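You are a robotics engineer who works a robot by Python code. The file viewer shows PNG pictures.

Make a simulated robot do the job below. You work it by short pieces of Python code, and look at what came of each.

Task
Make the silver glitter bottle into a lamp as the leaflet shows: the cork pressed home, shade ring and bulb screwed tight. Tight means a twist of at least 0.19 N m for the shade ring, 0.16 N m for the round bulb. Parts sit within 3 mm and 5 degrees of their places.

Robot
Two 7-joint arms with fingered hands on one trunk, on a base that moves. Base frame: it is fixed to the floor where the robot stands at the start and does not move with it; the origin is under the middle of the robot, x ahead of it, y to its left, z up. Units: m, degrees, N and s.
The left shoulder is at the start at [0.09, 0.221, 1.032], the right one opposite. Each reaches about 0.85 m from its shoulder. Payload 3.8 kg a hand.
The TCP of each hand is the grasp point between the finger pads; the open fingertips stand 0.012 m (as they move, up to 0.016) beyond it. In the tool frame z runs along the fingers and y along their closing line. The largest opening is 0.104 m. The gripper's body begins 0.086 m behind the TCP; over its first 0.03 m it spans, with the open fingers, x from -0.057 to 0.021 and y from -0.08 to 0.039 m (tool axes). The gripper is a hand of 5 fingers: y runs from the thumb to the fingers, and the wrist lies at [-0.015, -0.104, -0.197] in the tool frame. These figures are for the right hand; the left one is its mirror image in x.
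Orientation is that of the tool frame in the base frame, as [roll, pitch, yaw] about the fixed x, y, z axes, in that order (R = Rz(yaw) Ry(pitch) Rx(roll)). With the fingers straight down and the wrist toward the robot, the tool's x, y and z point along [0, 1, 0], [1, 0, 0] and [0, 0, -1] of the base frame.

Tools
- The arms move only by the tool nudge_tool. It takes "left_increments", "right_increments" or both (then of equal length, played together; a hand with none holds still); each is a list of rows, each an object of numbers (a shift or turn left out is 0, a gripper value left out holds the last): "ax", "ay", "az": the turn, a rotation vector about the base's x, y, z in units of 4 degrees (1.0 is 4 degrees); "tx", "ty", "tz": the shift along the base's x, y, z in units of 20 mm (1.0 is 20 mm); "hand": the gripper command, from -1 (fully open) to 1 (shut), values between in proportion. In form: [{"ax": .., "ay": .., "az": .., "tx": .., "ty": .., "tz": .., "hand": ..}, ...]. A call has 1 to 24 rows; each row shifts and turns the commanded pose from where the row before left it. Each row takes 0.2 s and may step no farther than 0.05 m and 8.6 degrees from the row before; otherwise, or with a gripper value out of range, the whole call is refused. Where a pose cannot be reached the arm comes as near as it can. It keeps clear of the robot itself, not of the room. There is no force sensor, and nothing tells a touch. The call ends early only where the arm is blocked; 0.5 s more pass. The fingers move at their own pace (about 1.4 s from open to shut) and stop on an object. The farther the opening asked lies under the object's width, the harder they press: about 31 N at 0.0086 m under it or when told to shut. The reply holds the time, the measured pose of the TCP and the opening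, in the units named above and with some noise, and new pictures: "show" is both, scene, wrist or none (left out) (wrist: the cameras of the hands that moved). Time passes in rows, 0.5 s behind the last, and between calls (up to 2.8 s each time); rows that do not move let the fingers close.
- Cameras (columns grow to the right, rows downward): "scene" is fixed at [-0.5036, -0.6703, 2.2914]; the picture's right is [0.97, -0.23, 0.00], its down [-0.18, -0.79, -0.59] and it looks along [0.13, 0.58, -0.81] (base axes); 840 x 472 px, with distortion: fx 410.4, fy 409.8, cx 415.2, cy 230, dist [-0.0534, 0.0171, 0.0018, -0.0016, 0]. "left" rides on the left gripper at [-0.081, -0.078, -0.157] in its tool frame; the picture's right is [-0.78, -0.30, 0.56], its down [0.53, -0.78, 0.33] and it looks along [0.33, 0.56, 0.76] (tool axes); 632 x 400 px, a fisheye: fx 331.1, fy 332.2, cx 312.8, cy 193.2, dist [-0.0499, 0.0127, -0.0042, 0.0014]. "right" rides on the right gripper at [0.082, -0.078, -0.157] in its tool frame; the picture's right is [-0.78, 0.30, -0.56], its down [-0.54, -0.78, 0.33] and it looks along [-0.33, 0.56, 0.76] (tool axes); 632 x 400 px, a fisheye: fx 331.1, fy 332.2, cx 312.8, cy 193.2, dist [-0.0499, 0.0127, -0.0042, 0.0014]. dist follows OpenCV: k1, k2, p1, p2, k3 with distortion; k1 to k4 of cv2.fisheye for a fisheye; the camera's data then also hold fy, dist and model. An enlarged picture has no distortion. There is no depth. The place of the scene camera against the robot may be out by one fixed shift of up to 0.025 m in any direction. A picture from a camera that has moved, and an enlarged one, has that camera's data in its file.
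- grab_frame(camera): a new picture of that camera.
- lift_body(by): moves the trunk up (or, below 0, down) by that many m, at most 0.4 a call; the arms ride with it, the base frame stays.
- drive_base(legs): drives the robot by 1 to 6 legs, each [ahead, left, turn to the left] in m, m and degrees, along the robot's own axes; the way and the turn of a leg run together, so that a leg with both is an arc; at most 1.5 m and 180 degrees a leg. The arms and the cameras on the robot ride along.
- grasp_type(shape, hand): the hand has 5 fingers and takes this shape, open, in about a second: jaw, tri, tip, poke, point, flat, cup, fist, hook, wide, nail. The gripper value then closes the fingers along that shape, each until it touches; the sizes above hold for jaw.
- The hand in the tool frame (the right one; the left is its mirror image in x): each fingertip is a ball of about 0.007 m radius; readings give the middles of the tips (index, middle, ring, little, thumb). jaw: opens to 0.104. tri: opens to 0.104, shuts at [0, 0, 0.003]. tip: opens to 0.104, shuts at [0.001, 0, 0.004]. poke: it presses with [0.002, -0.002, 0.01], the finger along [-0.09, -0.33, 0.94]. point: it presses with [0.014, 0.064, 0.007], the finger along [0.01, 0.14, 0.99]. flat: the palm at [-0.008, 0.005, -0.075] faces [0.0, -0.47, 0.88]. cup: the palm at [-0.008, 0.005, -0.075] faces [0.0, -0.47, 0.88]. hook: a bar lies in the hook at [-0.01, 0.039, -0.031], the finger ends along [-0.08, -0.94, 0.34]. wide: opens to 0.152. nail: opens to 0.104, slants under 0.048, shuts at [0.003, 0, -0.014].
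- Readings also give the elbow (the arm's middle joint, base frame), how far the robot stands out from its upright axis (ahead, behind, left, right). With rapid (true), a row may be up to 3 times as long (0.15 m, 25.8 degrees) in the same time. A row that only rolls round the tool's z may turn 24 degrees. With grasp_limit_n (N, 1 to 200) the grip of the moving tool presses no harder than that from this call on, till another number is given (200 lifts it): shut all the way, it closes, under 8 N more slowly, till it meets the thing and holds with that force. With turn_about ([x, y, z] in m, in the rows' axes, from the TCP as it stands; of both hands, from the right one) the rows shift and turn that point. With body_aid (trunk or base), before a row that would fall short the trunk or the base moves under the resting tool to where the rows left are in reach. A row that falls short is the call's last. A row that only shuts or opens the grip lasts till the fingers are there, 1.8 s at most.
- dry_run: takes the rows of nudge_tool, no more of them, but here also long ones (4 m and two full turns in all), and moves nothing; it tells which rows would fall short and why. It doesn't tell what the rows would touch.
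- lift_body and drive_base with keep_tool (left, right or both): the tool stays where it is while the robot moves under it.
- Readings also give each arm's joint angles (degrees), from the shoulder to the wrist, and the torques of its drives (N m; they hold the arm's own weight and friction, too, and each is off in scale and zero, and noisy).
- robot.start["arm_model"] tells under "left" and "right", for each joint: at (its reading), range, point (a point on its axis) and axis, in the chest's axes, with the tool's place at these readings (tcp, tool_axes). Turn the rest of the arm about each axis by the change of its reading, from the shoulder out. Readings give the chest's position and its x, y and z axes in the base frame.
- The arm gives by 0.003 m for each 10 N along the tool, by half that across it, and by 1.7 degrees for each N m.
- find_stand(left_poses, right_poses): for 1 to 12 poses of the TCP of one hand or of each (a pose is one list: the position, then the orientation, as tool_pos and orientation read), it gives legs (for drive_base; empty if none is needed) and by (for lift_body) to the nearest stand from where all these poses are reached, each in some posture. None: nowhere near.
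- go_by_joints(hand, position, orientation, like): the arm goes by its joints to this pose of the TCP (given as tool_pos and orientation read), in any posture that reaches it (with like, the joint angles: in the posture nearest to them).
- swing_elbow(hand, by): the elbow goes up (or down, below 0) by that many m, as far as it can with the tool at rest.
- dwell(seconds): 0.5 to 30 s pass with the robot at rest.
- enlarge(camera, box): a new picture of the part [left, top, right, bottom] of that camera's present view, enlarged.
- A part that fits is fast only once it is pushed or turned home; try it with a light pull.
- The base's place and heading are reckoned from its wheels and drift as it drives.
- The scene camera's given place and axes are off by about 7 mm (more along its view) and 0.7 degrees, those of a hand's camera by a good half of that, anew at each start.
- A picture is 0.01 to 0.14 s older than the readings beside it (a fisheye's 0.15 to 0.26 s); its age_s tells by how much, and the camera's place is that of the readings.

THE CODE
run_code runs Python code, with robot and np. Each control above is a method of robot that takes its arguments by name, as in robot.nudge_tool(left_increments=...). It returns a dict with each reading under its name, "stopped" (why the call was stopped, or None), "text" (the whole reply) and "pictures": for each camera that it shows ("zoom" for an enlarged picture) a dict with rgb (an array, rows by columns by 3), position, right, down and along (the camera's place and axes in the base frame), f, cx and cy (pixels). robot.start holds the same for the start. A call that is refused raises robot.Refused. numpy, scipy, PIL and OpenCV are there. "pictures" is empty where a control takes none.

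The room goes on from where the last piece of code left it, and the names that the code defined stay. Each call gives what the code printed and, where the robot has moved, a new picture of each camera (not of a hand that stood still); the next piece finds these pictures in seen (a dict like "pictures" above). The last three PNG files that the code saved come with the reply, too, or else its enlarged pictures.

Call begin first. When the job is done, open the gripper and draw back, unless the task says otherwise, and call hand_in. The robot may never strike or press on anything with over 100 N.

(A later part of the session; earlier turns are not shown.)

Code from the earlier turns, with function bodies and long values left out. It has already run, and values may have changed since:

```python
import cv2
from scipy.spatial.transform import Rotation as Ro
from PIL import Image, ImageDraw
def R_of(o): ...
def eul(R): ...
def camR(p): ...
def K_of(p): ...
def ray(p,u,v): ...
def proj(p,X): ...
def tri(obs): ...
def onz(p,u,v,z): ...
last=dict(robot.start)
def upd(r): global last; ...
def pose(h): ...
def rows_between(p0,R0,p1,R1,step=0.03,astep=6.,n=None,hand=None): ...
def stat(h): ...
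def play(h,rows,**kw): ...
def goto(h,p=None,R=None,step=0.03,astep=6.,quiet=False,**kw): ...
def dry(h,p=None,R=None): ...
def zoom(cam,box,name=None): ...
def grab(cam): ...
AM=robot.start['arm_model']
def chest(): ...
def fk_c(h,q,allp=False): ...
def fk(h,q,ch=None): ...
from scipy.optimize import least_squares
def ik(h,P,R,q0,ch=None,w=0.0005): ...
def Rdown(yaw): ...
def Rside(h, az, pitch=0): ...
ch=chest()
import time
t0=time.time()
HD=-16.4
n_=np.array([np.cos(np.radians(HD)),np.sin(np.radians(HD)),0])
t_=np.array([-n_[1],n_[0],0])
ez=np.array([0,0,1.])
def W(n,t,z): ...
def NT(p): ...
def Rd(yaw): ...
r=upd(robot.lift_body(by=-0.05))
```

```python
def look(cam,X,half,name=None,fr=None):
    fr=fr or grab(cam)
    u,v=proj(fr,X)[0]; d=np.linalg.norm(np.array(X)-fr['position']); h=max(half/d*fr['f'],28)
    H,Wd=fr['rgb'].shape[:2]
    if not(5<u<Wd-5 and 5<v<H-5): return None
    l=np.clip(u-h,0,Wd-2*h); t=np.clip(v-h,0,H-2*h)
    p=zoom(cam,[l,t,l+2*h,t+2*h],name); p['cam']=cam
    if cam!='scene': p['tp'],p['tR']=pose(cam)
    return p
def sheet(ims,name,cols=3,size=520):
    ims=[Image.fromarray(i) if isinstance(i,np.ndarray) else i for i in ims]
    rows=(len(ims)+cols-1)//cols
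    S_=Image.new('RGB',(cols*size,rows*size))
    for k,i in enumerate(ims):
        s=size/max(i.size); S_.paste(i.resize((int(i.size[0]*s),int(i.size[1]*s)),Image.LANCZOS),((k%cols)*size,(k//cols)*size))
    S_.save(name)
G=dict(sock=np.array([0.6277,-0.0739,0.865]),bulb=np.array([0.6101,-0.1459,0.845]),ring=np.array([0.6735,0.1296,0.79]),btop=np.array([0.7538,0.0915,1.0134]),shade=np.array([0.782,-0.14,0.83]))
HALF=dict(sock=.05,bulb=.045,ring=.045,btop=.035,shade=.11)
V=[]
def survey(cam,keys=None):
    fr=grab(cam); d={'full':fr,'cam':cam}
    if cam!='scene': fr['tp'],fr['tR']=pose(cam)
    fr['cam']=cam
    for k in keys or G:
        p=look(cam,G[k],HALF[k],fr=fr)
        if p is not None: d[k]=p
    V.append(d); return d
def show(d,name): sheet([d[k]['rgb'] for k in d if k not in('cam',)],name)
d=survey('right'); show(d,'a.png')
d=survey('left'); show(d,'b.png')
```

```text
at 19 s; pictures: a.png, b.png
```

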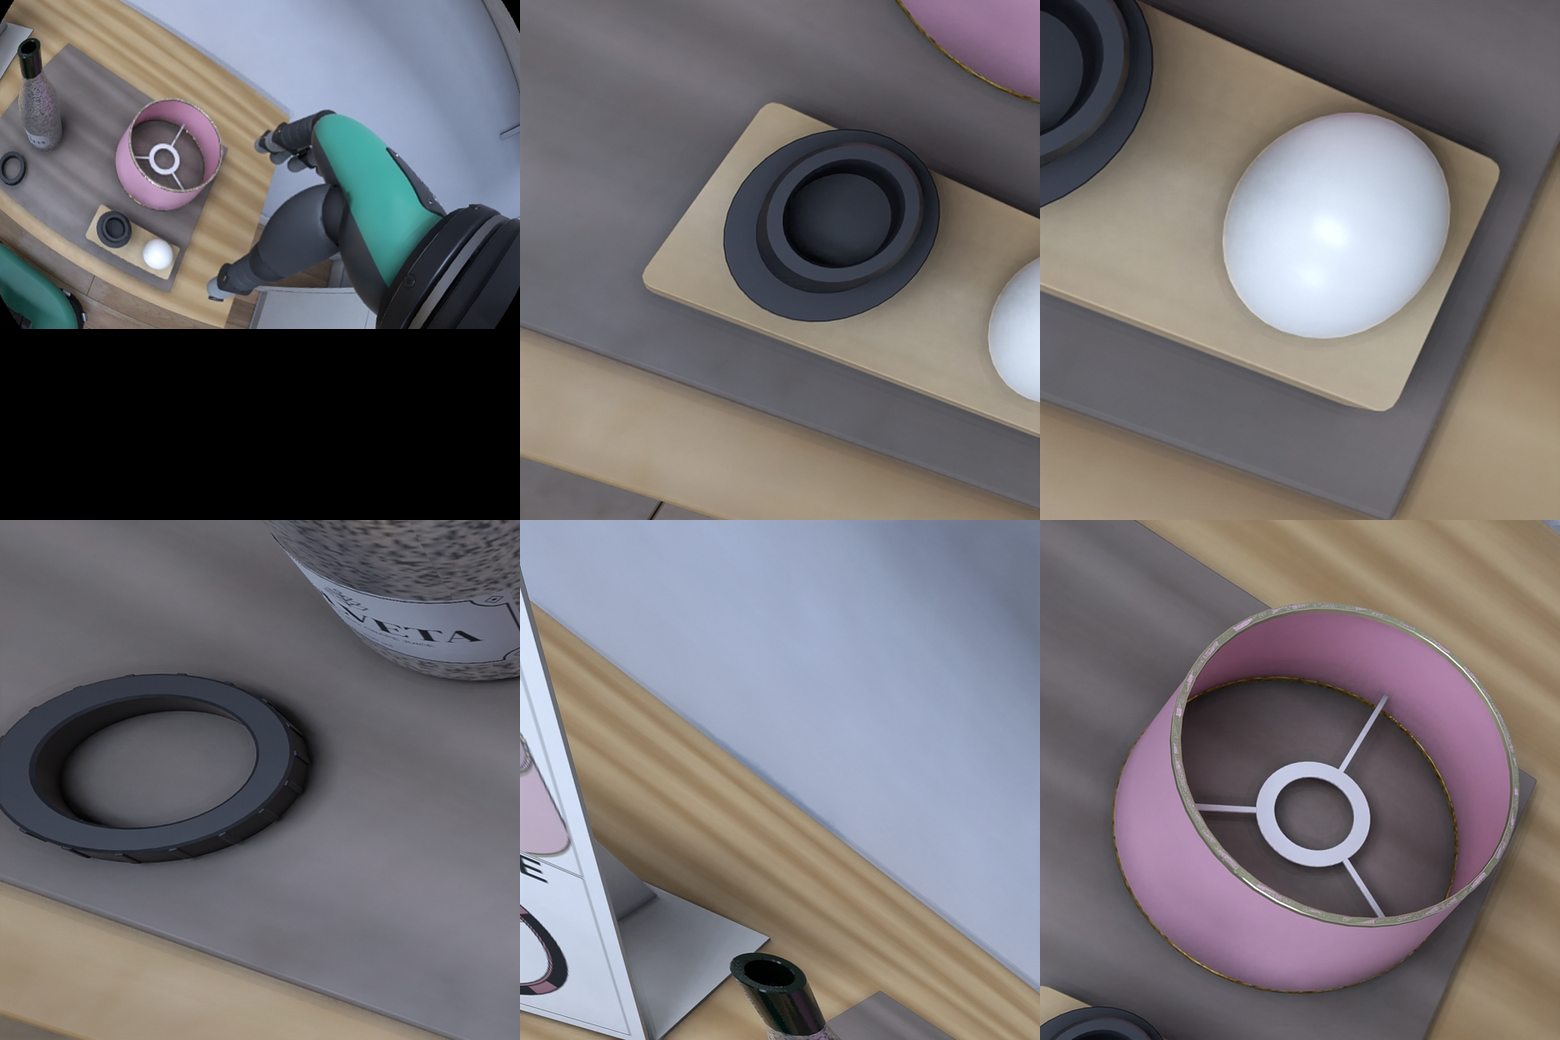

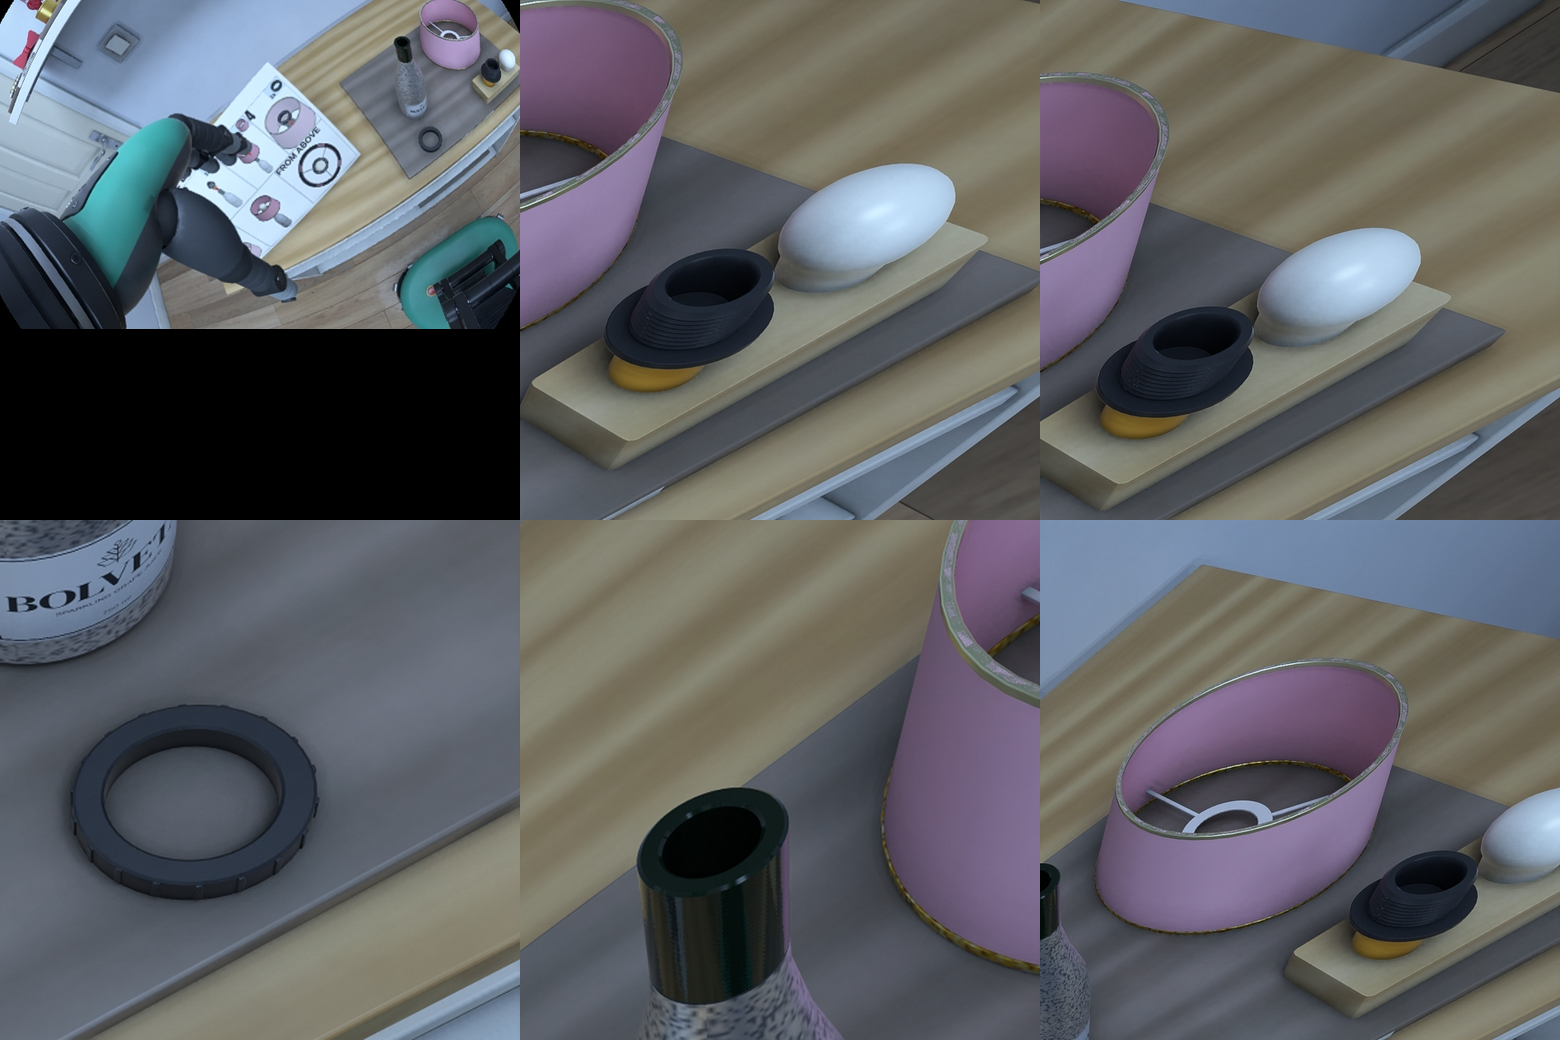

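```python
def upright(p,X,half,size=520,up=ez):
    o=np.array(p['position']); a=np.array(X)-o; d=np.linalg.norm(a); a/=d
    if abs(a@up)>0.97: up=n_
    r=np.cross(a,up); r/=np.linalg.norm(r); dn=np.cross(a,r)
    f=size/2/half*d
    v=dict(position=o,right=r,down=dn,along=a,f=f,cx=size/2,cy=size/2)
    uu,vv=np.meshgrid(np.arange(size),np.arange(size))
    D=a+r*((uu.ravel()-size/2)/f)[:,None]+dn*((vv.ravel()-size/2)/f)[:,None]
    m=proj(p,o+D).astype(np.float32).reshape(size,size,2)
    v['rgb']=cv2.remap(np.ascontiguousarray(p['rgb']),m[...,0],m[...,1],cv2.INTER_CUBIC)
    return v
def gam(im,g=0.6): return (255*(im/255.)**g).astype(np.uint8)
def show(d,name): sheet([d['full']['rgb']]+[gam(upright(d[k],G[k],HALF[k])['rgb'],.75) for k in d if k not in('cam','full')],name)
goto('right',W(0.68,0.10,1.02),Rd(-70)); robot.dwell(seconds=.5); d=survey('right'); show(d,'a.png')
goto('right',W(0.66,0.12,1.10),Rd(0));goto('right',W(0.66,0.24,1.10),Rd(0)); d=survey('right'); show(d,'b.png')
goto('right',W(0.70,0.30,1.10),Rd(-75)); d=survey('right'); show(d,'c.png')
```

```text
right pos [ 0.681  -0.097   1.0203] ori [179.8, -0.3, 3.6] w 0.1037 q [77.6, 43.2, -77.0, 102.3, -132.5, 115.4, -61.0] tq [10.86, 0.28, 7.95, 1.73, -0.56, 0.51, 0.04] t 22.0
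right pos [ 0.6659 -0.0726  1.1009] ori [-179.9, 0.1, 73.7] w 0.1037 q [91.0, 66.6, -79.4, 121.5, -116.4, 76.8, -123.5] tq [8.89, 0.31, 8.32, 0.53, -0.6, -0.69, -0.06] t 25.4
right pos [0.7007 0.0436 1.0954] ori [180.0, 0.1, 73.6] w 0.1037 q [91.4, 45.2, -80.9, 117.3, -122.3, 85.7, -108.8] tq [10.5, 0.2, 8.67, 0.77, -0.68, -0.48, -0.09] t 26.9
right pos [0.7567 0.0915 1.1037] ori [180.0, 0.3, -1.7] w 0.1037 q [110.3, 3.2, -106.6, 69.4, -93.3, 109.6, -45.3] tq [13.33, 2.22, 6.11, -1.57, -0.55, 0.64, -0.09] t 30.0
at 30 s; pictures: scene, right, a.png, b.png, c.png
```

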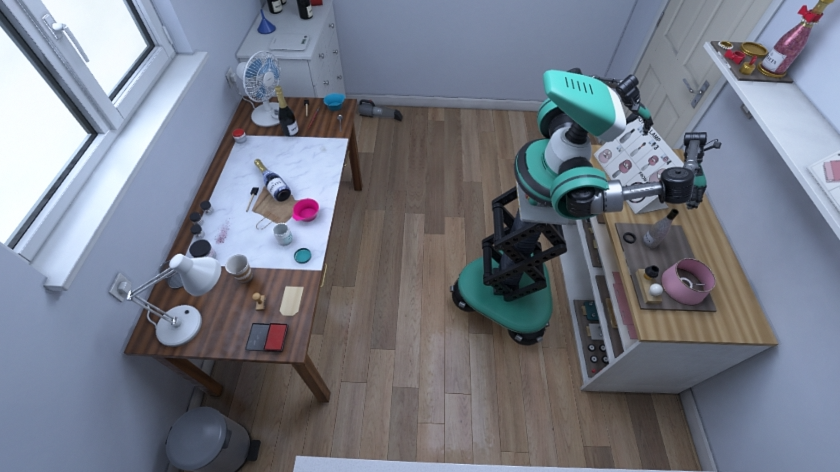

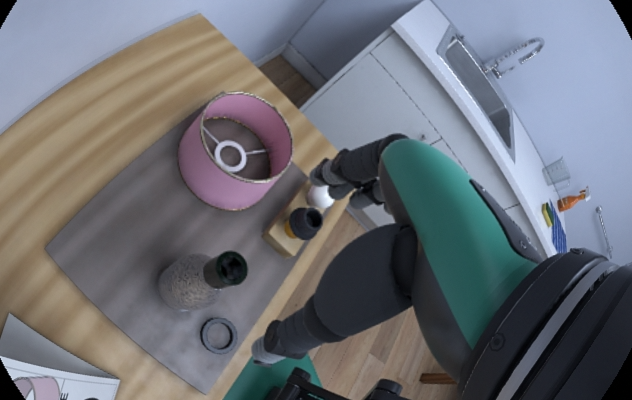

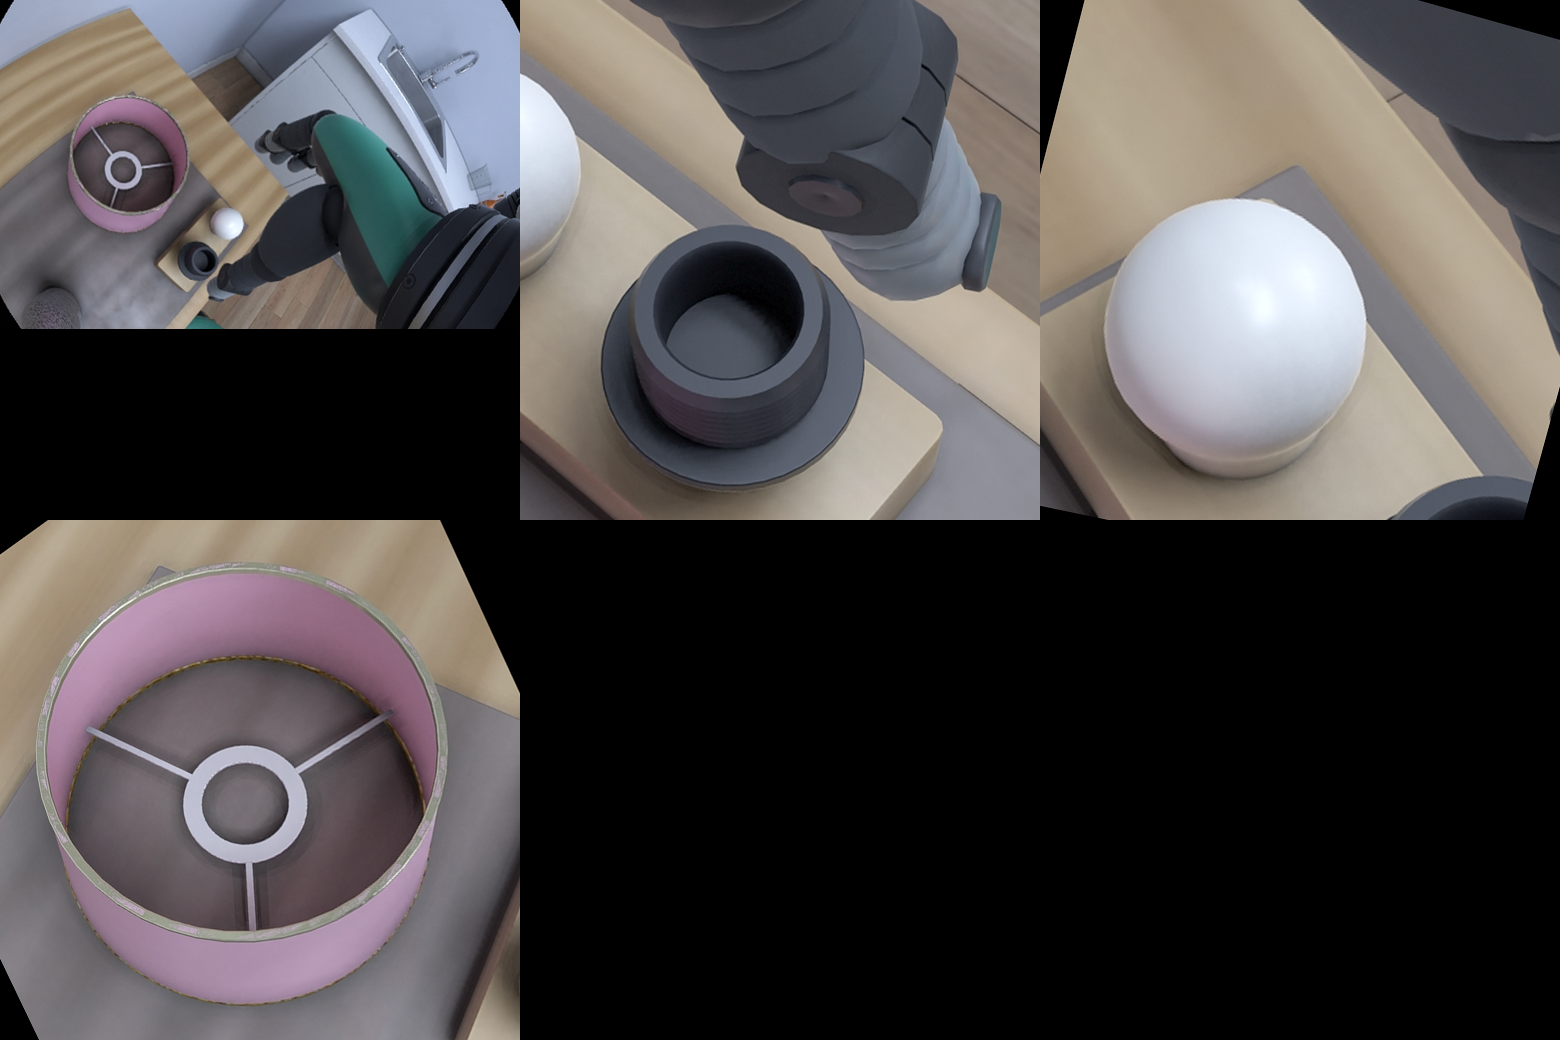

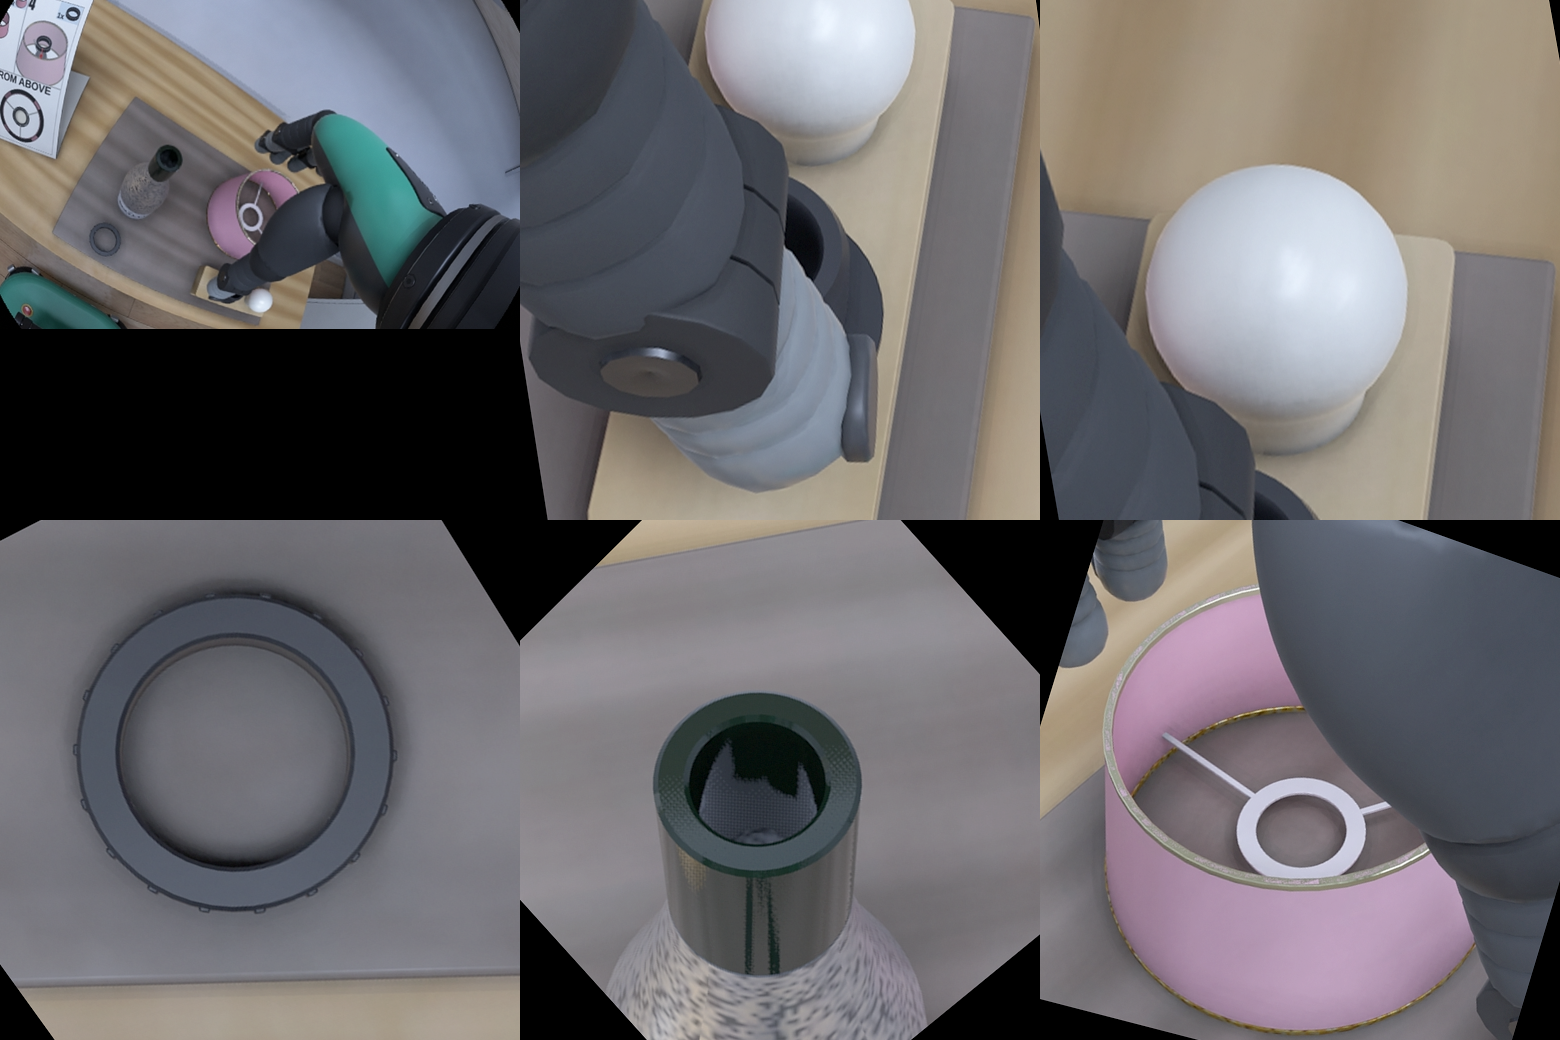

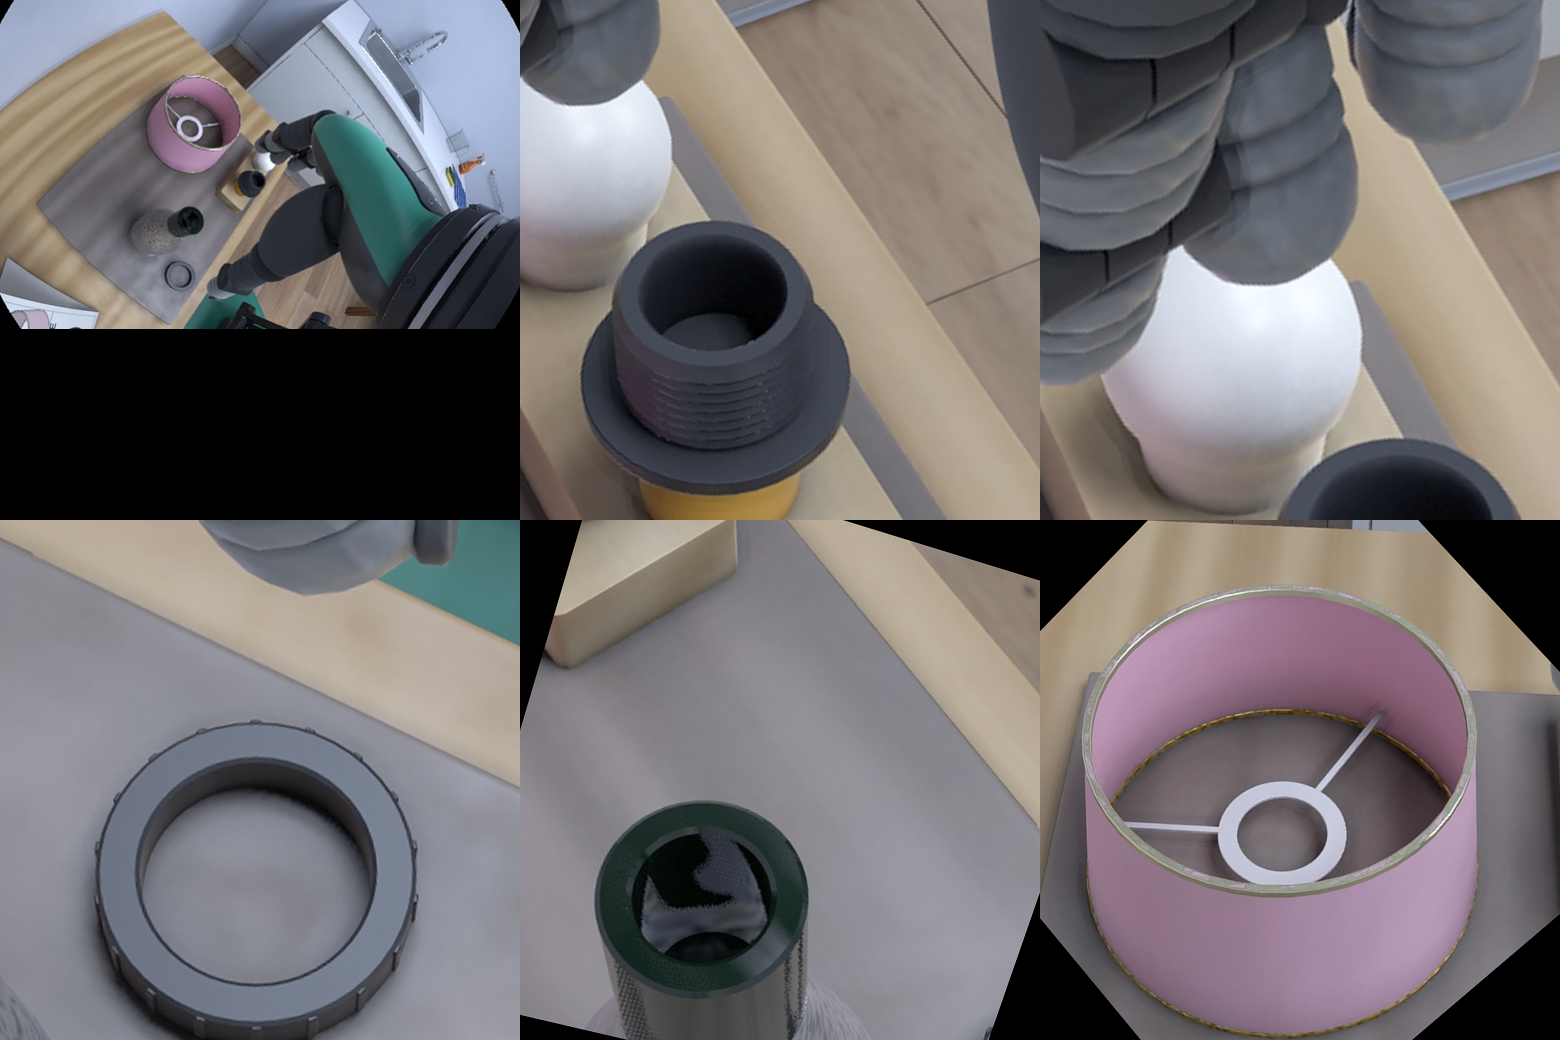

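```python
def rot(ax,deg): return Ro.from_rotvec(np.array(ax)/np.linalg.norm(ax)*deg,degrees=True).as_matrix()
goto('right',W(0.66,0.16,1.12),Rd(0))
R1=rot(t_,-35)@Rd(0)
dry('right',W(0.64,0.10,1.0),R1)
goto('right',W(0.64,0.10,1.0),R1); d=survey('right'); show(d,'a.png')
R2=rot(n_,45)@Rd(20)
dry('right',W(0.66,0.10,1.02),R2)
```

```text
right pos [ 0.6783 -0.0327  1.1224] ori [179.7, -0.1, 73.9] w 0.1037 q [119.6, 58.6, -108.1, 120.4, -109.0, 69.8, -114.2] tq [9.67, -3.46, 7.97, -1.45, -0.56, -0.34, 0.03] t 33.3
right hand would fall short: row 4, 5 (row 4: joint 5 at its end (1 is at the shoulder); short by 0.018 m and 4.0 degrees; another posture of the arm reaches the last pose; with body_aid the robot looks for a place from which the rows are in reach)
right fingertips at the last pose, as now bent (base frame): [[0.692, -0.093, 1.029], [0.689, -0.11, 1.029], [0.682, -0.126, 1.032], [0.665, -0.137, 1.047], [0.598, -0.071, 0.963]]
right pos [ 0.6554 -0.0677  1.0374] ori [156.3, -0.6, 73.5] w 0.1037 q [108.9, 75.4, -121.8, 138.1, -163.5, 59.5, -90.2] tq [7.73, -2.74, 7.81, 0.77, -0.72, 0.12, -0.08] t 34.7
right hand would fall short: row 6, 7 (row 6: joint 7 at its end (1 is at the shoulder); short by 0.003 m and 6.0 degrees; another posture of the arm reaches the last pose; with body_aid the robot looks for a place from which the rows are in reach)
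right fingertips at the last pose, as now bent (base frame): [[0.717, -0.086, 1.036], [0.721, -0.098, 1.024], [0.722, -0.113, 1.016], [0.719, -0.137, 1.019], [0.604, -0.087, 1.004]]
at 35 s; pictures: scene, right, a.png
```

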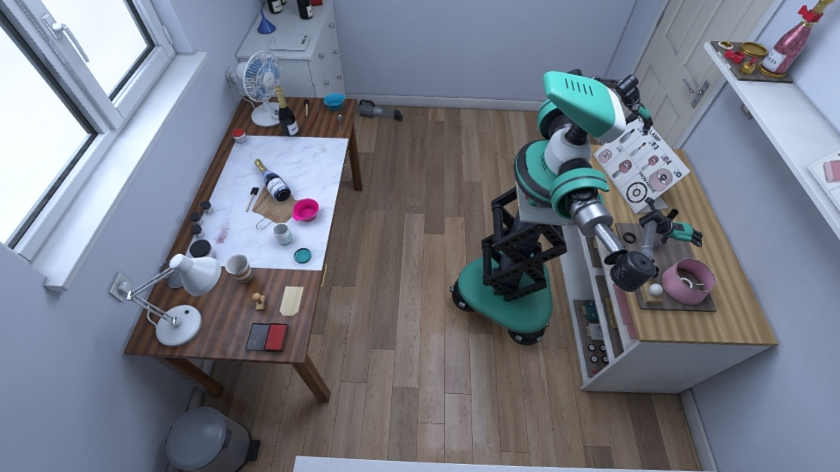

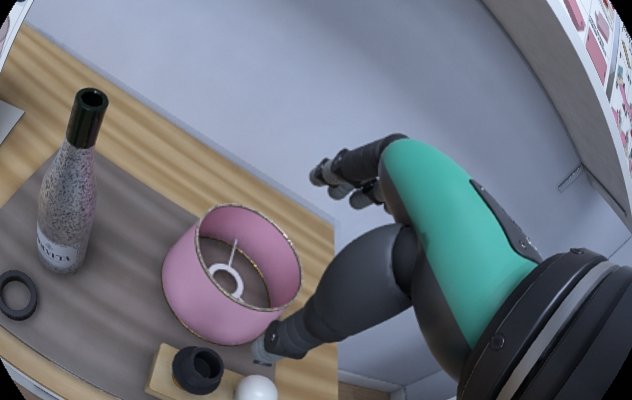

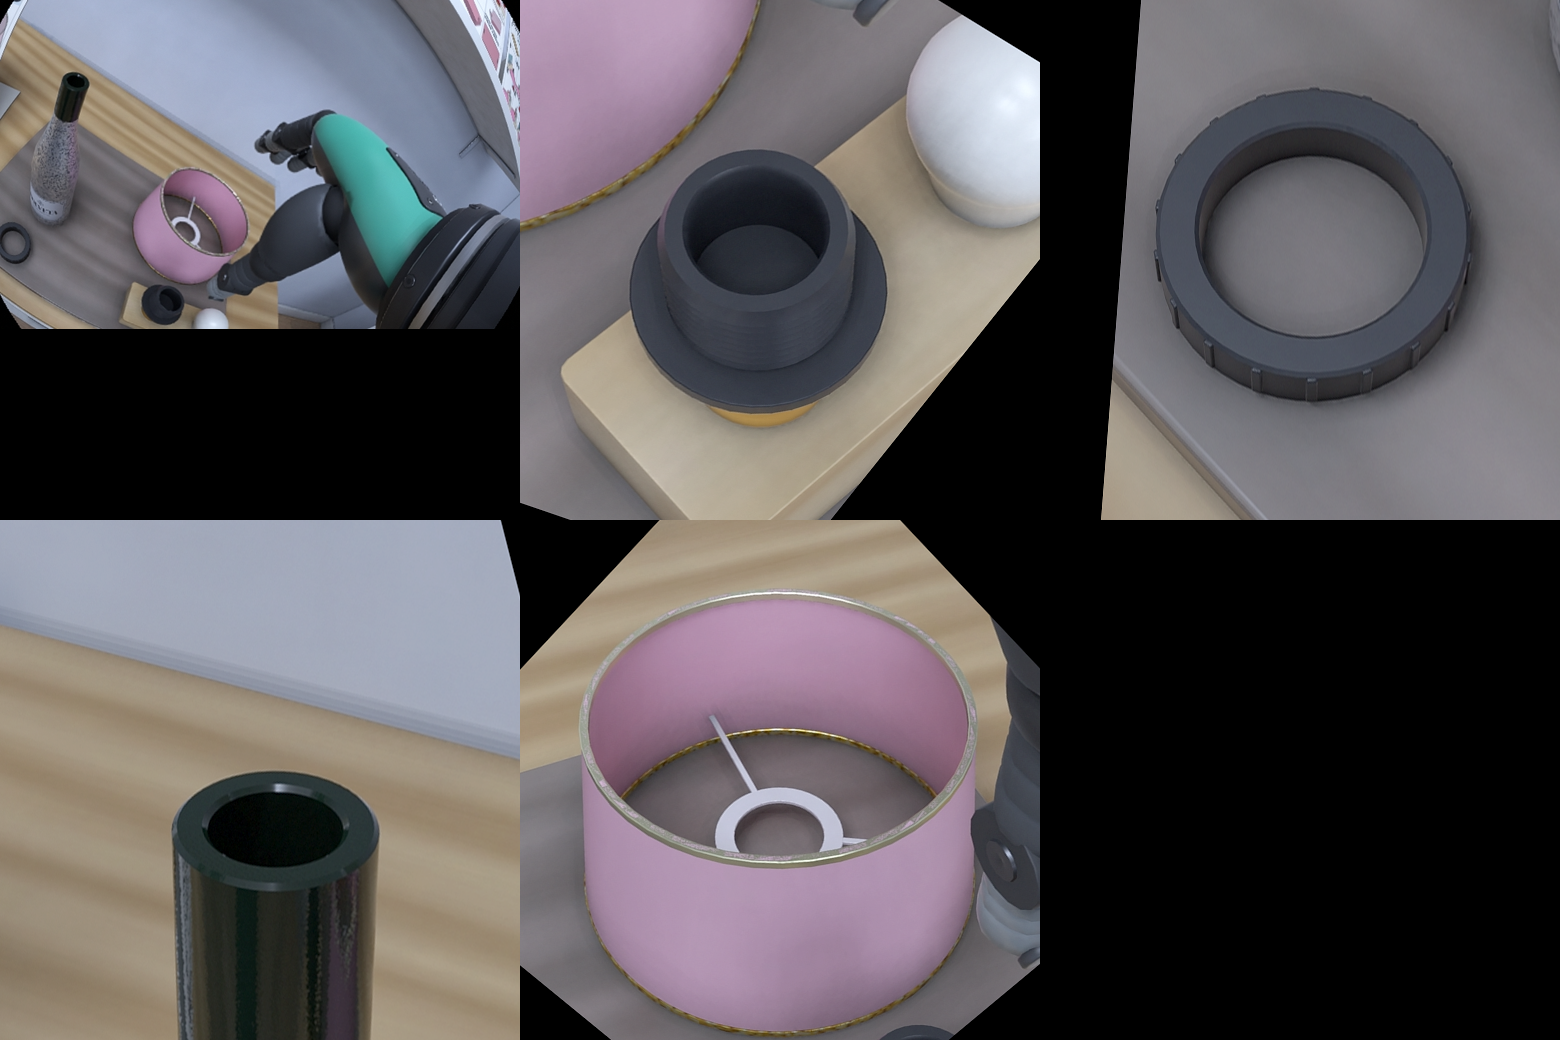

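```python
def safe_goto(h,p,R,**kw):
    p0,R0=pose(h); p=p0 if p is None else np.array(p); R=R0 if R is None else R
    rows=rows_between(p0,R0,p,R,0.045,8)
    if len(rows)>24: rows=rows_between(p0,R0,p,R,n=24)
    t=robot.dry_run(**{h+'_increments':rows})['text']
    if 'would fall short' in t: print('NOT MOVED',t); return None
    return goto(h,p,R,**kw)
safe_goto('right',W(0.68,0.08,1.06),Rd(0))
if safe_goto('right',W(0.70,0.10,1.04),rot(n_,35)@Rd(-10)): d=survey('right'); show(d,'a.png')
show(V[0],'b.png'); show(V[1],'c.png')
```

```text
right pos [ 0.6751 -0.116   1.0605] ori [-179.9, 0.2, 73.9] w 0.1038 q [119.0, 67.9, -118.1, 116.7, -113.3, 58.9, -123.8] tq [8.83, -4.12, 8.44, -0.23, -0.55, -0.63, 0.04] t 36.0
right pos [ 0.6998 -0.1014  1.0402] ori [-173.1, -34.7, 61.3] w 0.1038 q [107.6, 74.0, -114.5, 108.2, -90.6, 34.5, -124.2] tq [8.56, -2.44, 9.32, 0.34, -0.07, -1.33, -0.18] t 37.9
at 38 s; pictures: scene, right, a.png, b.png, c.png
```

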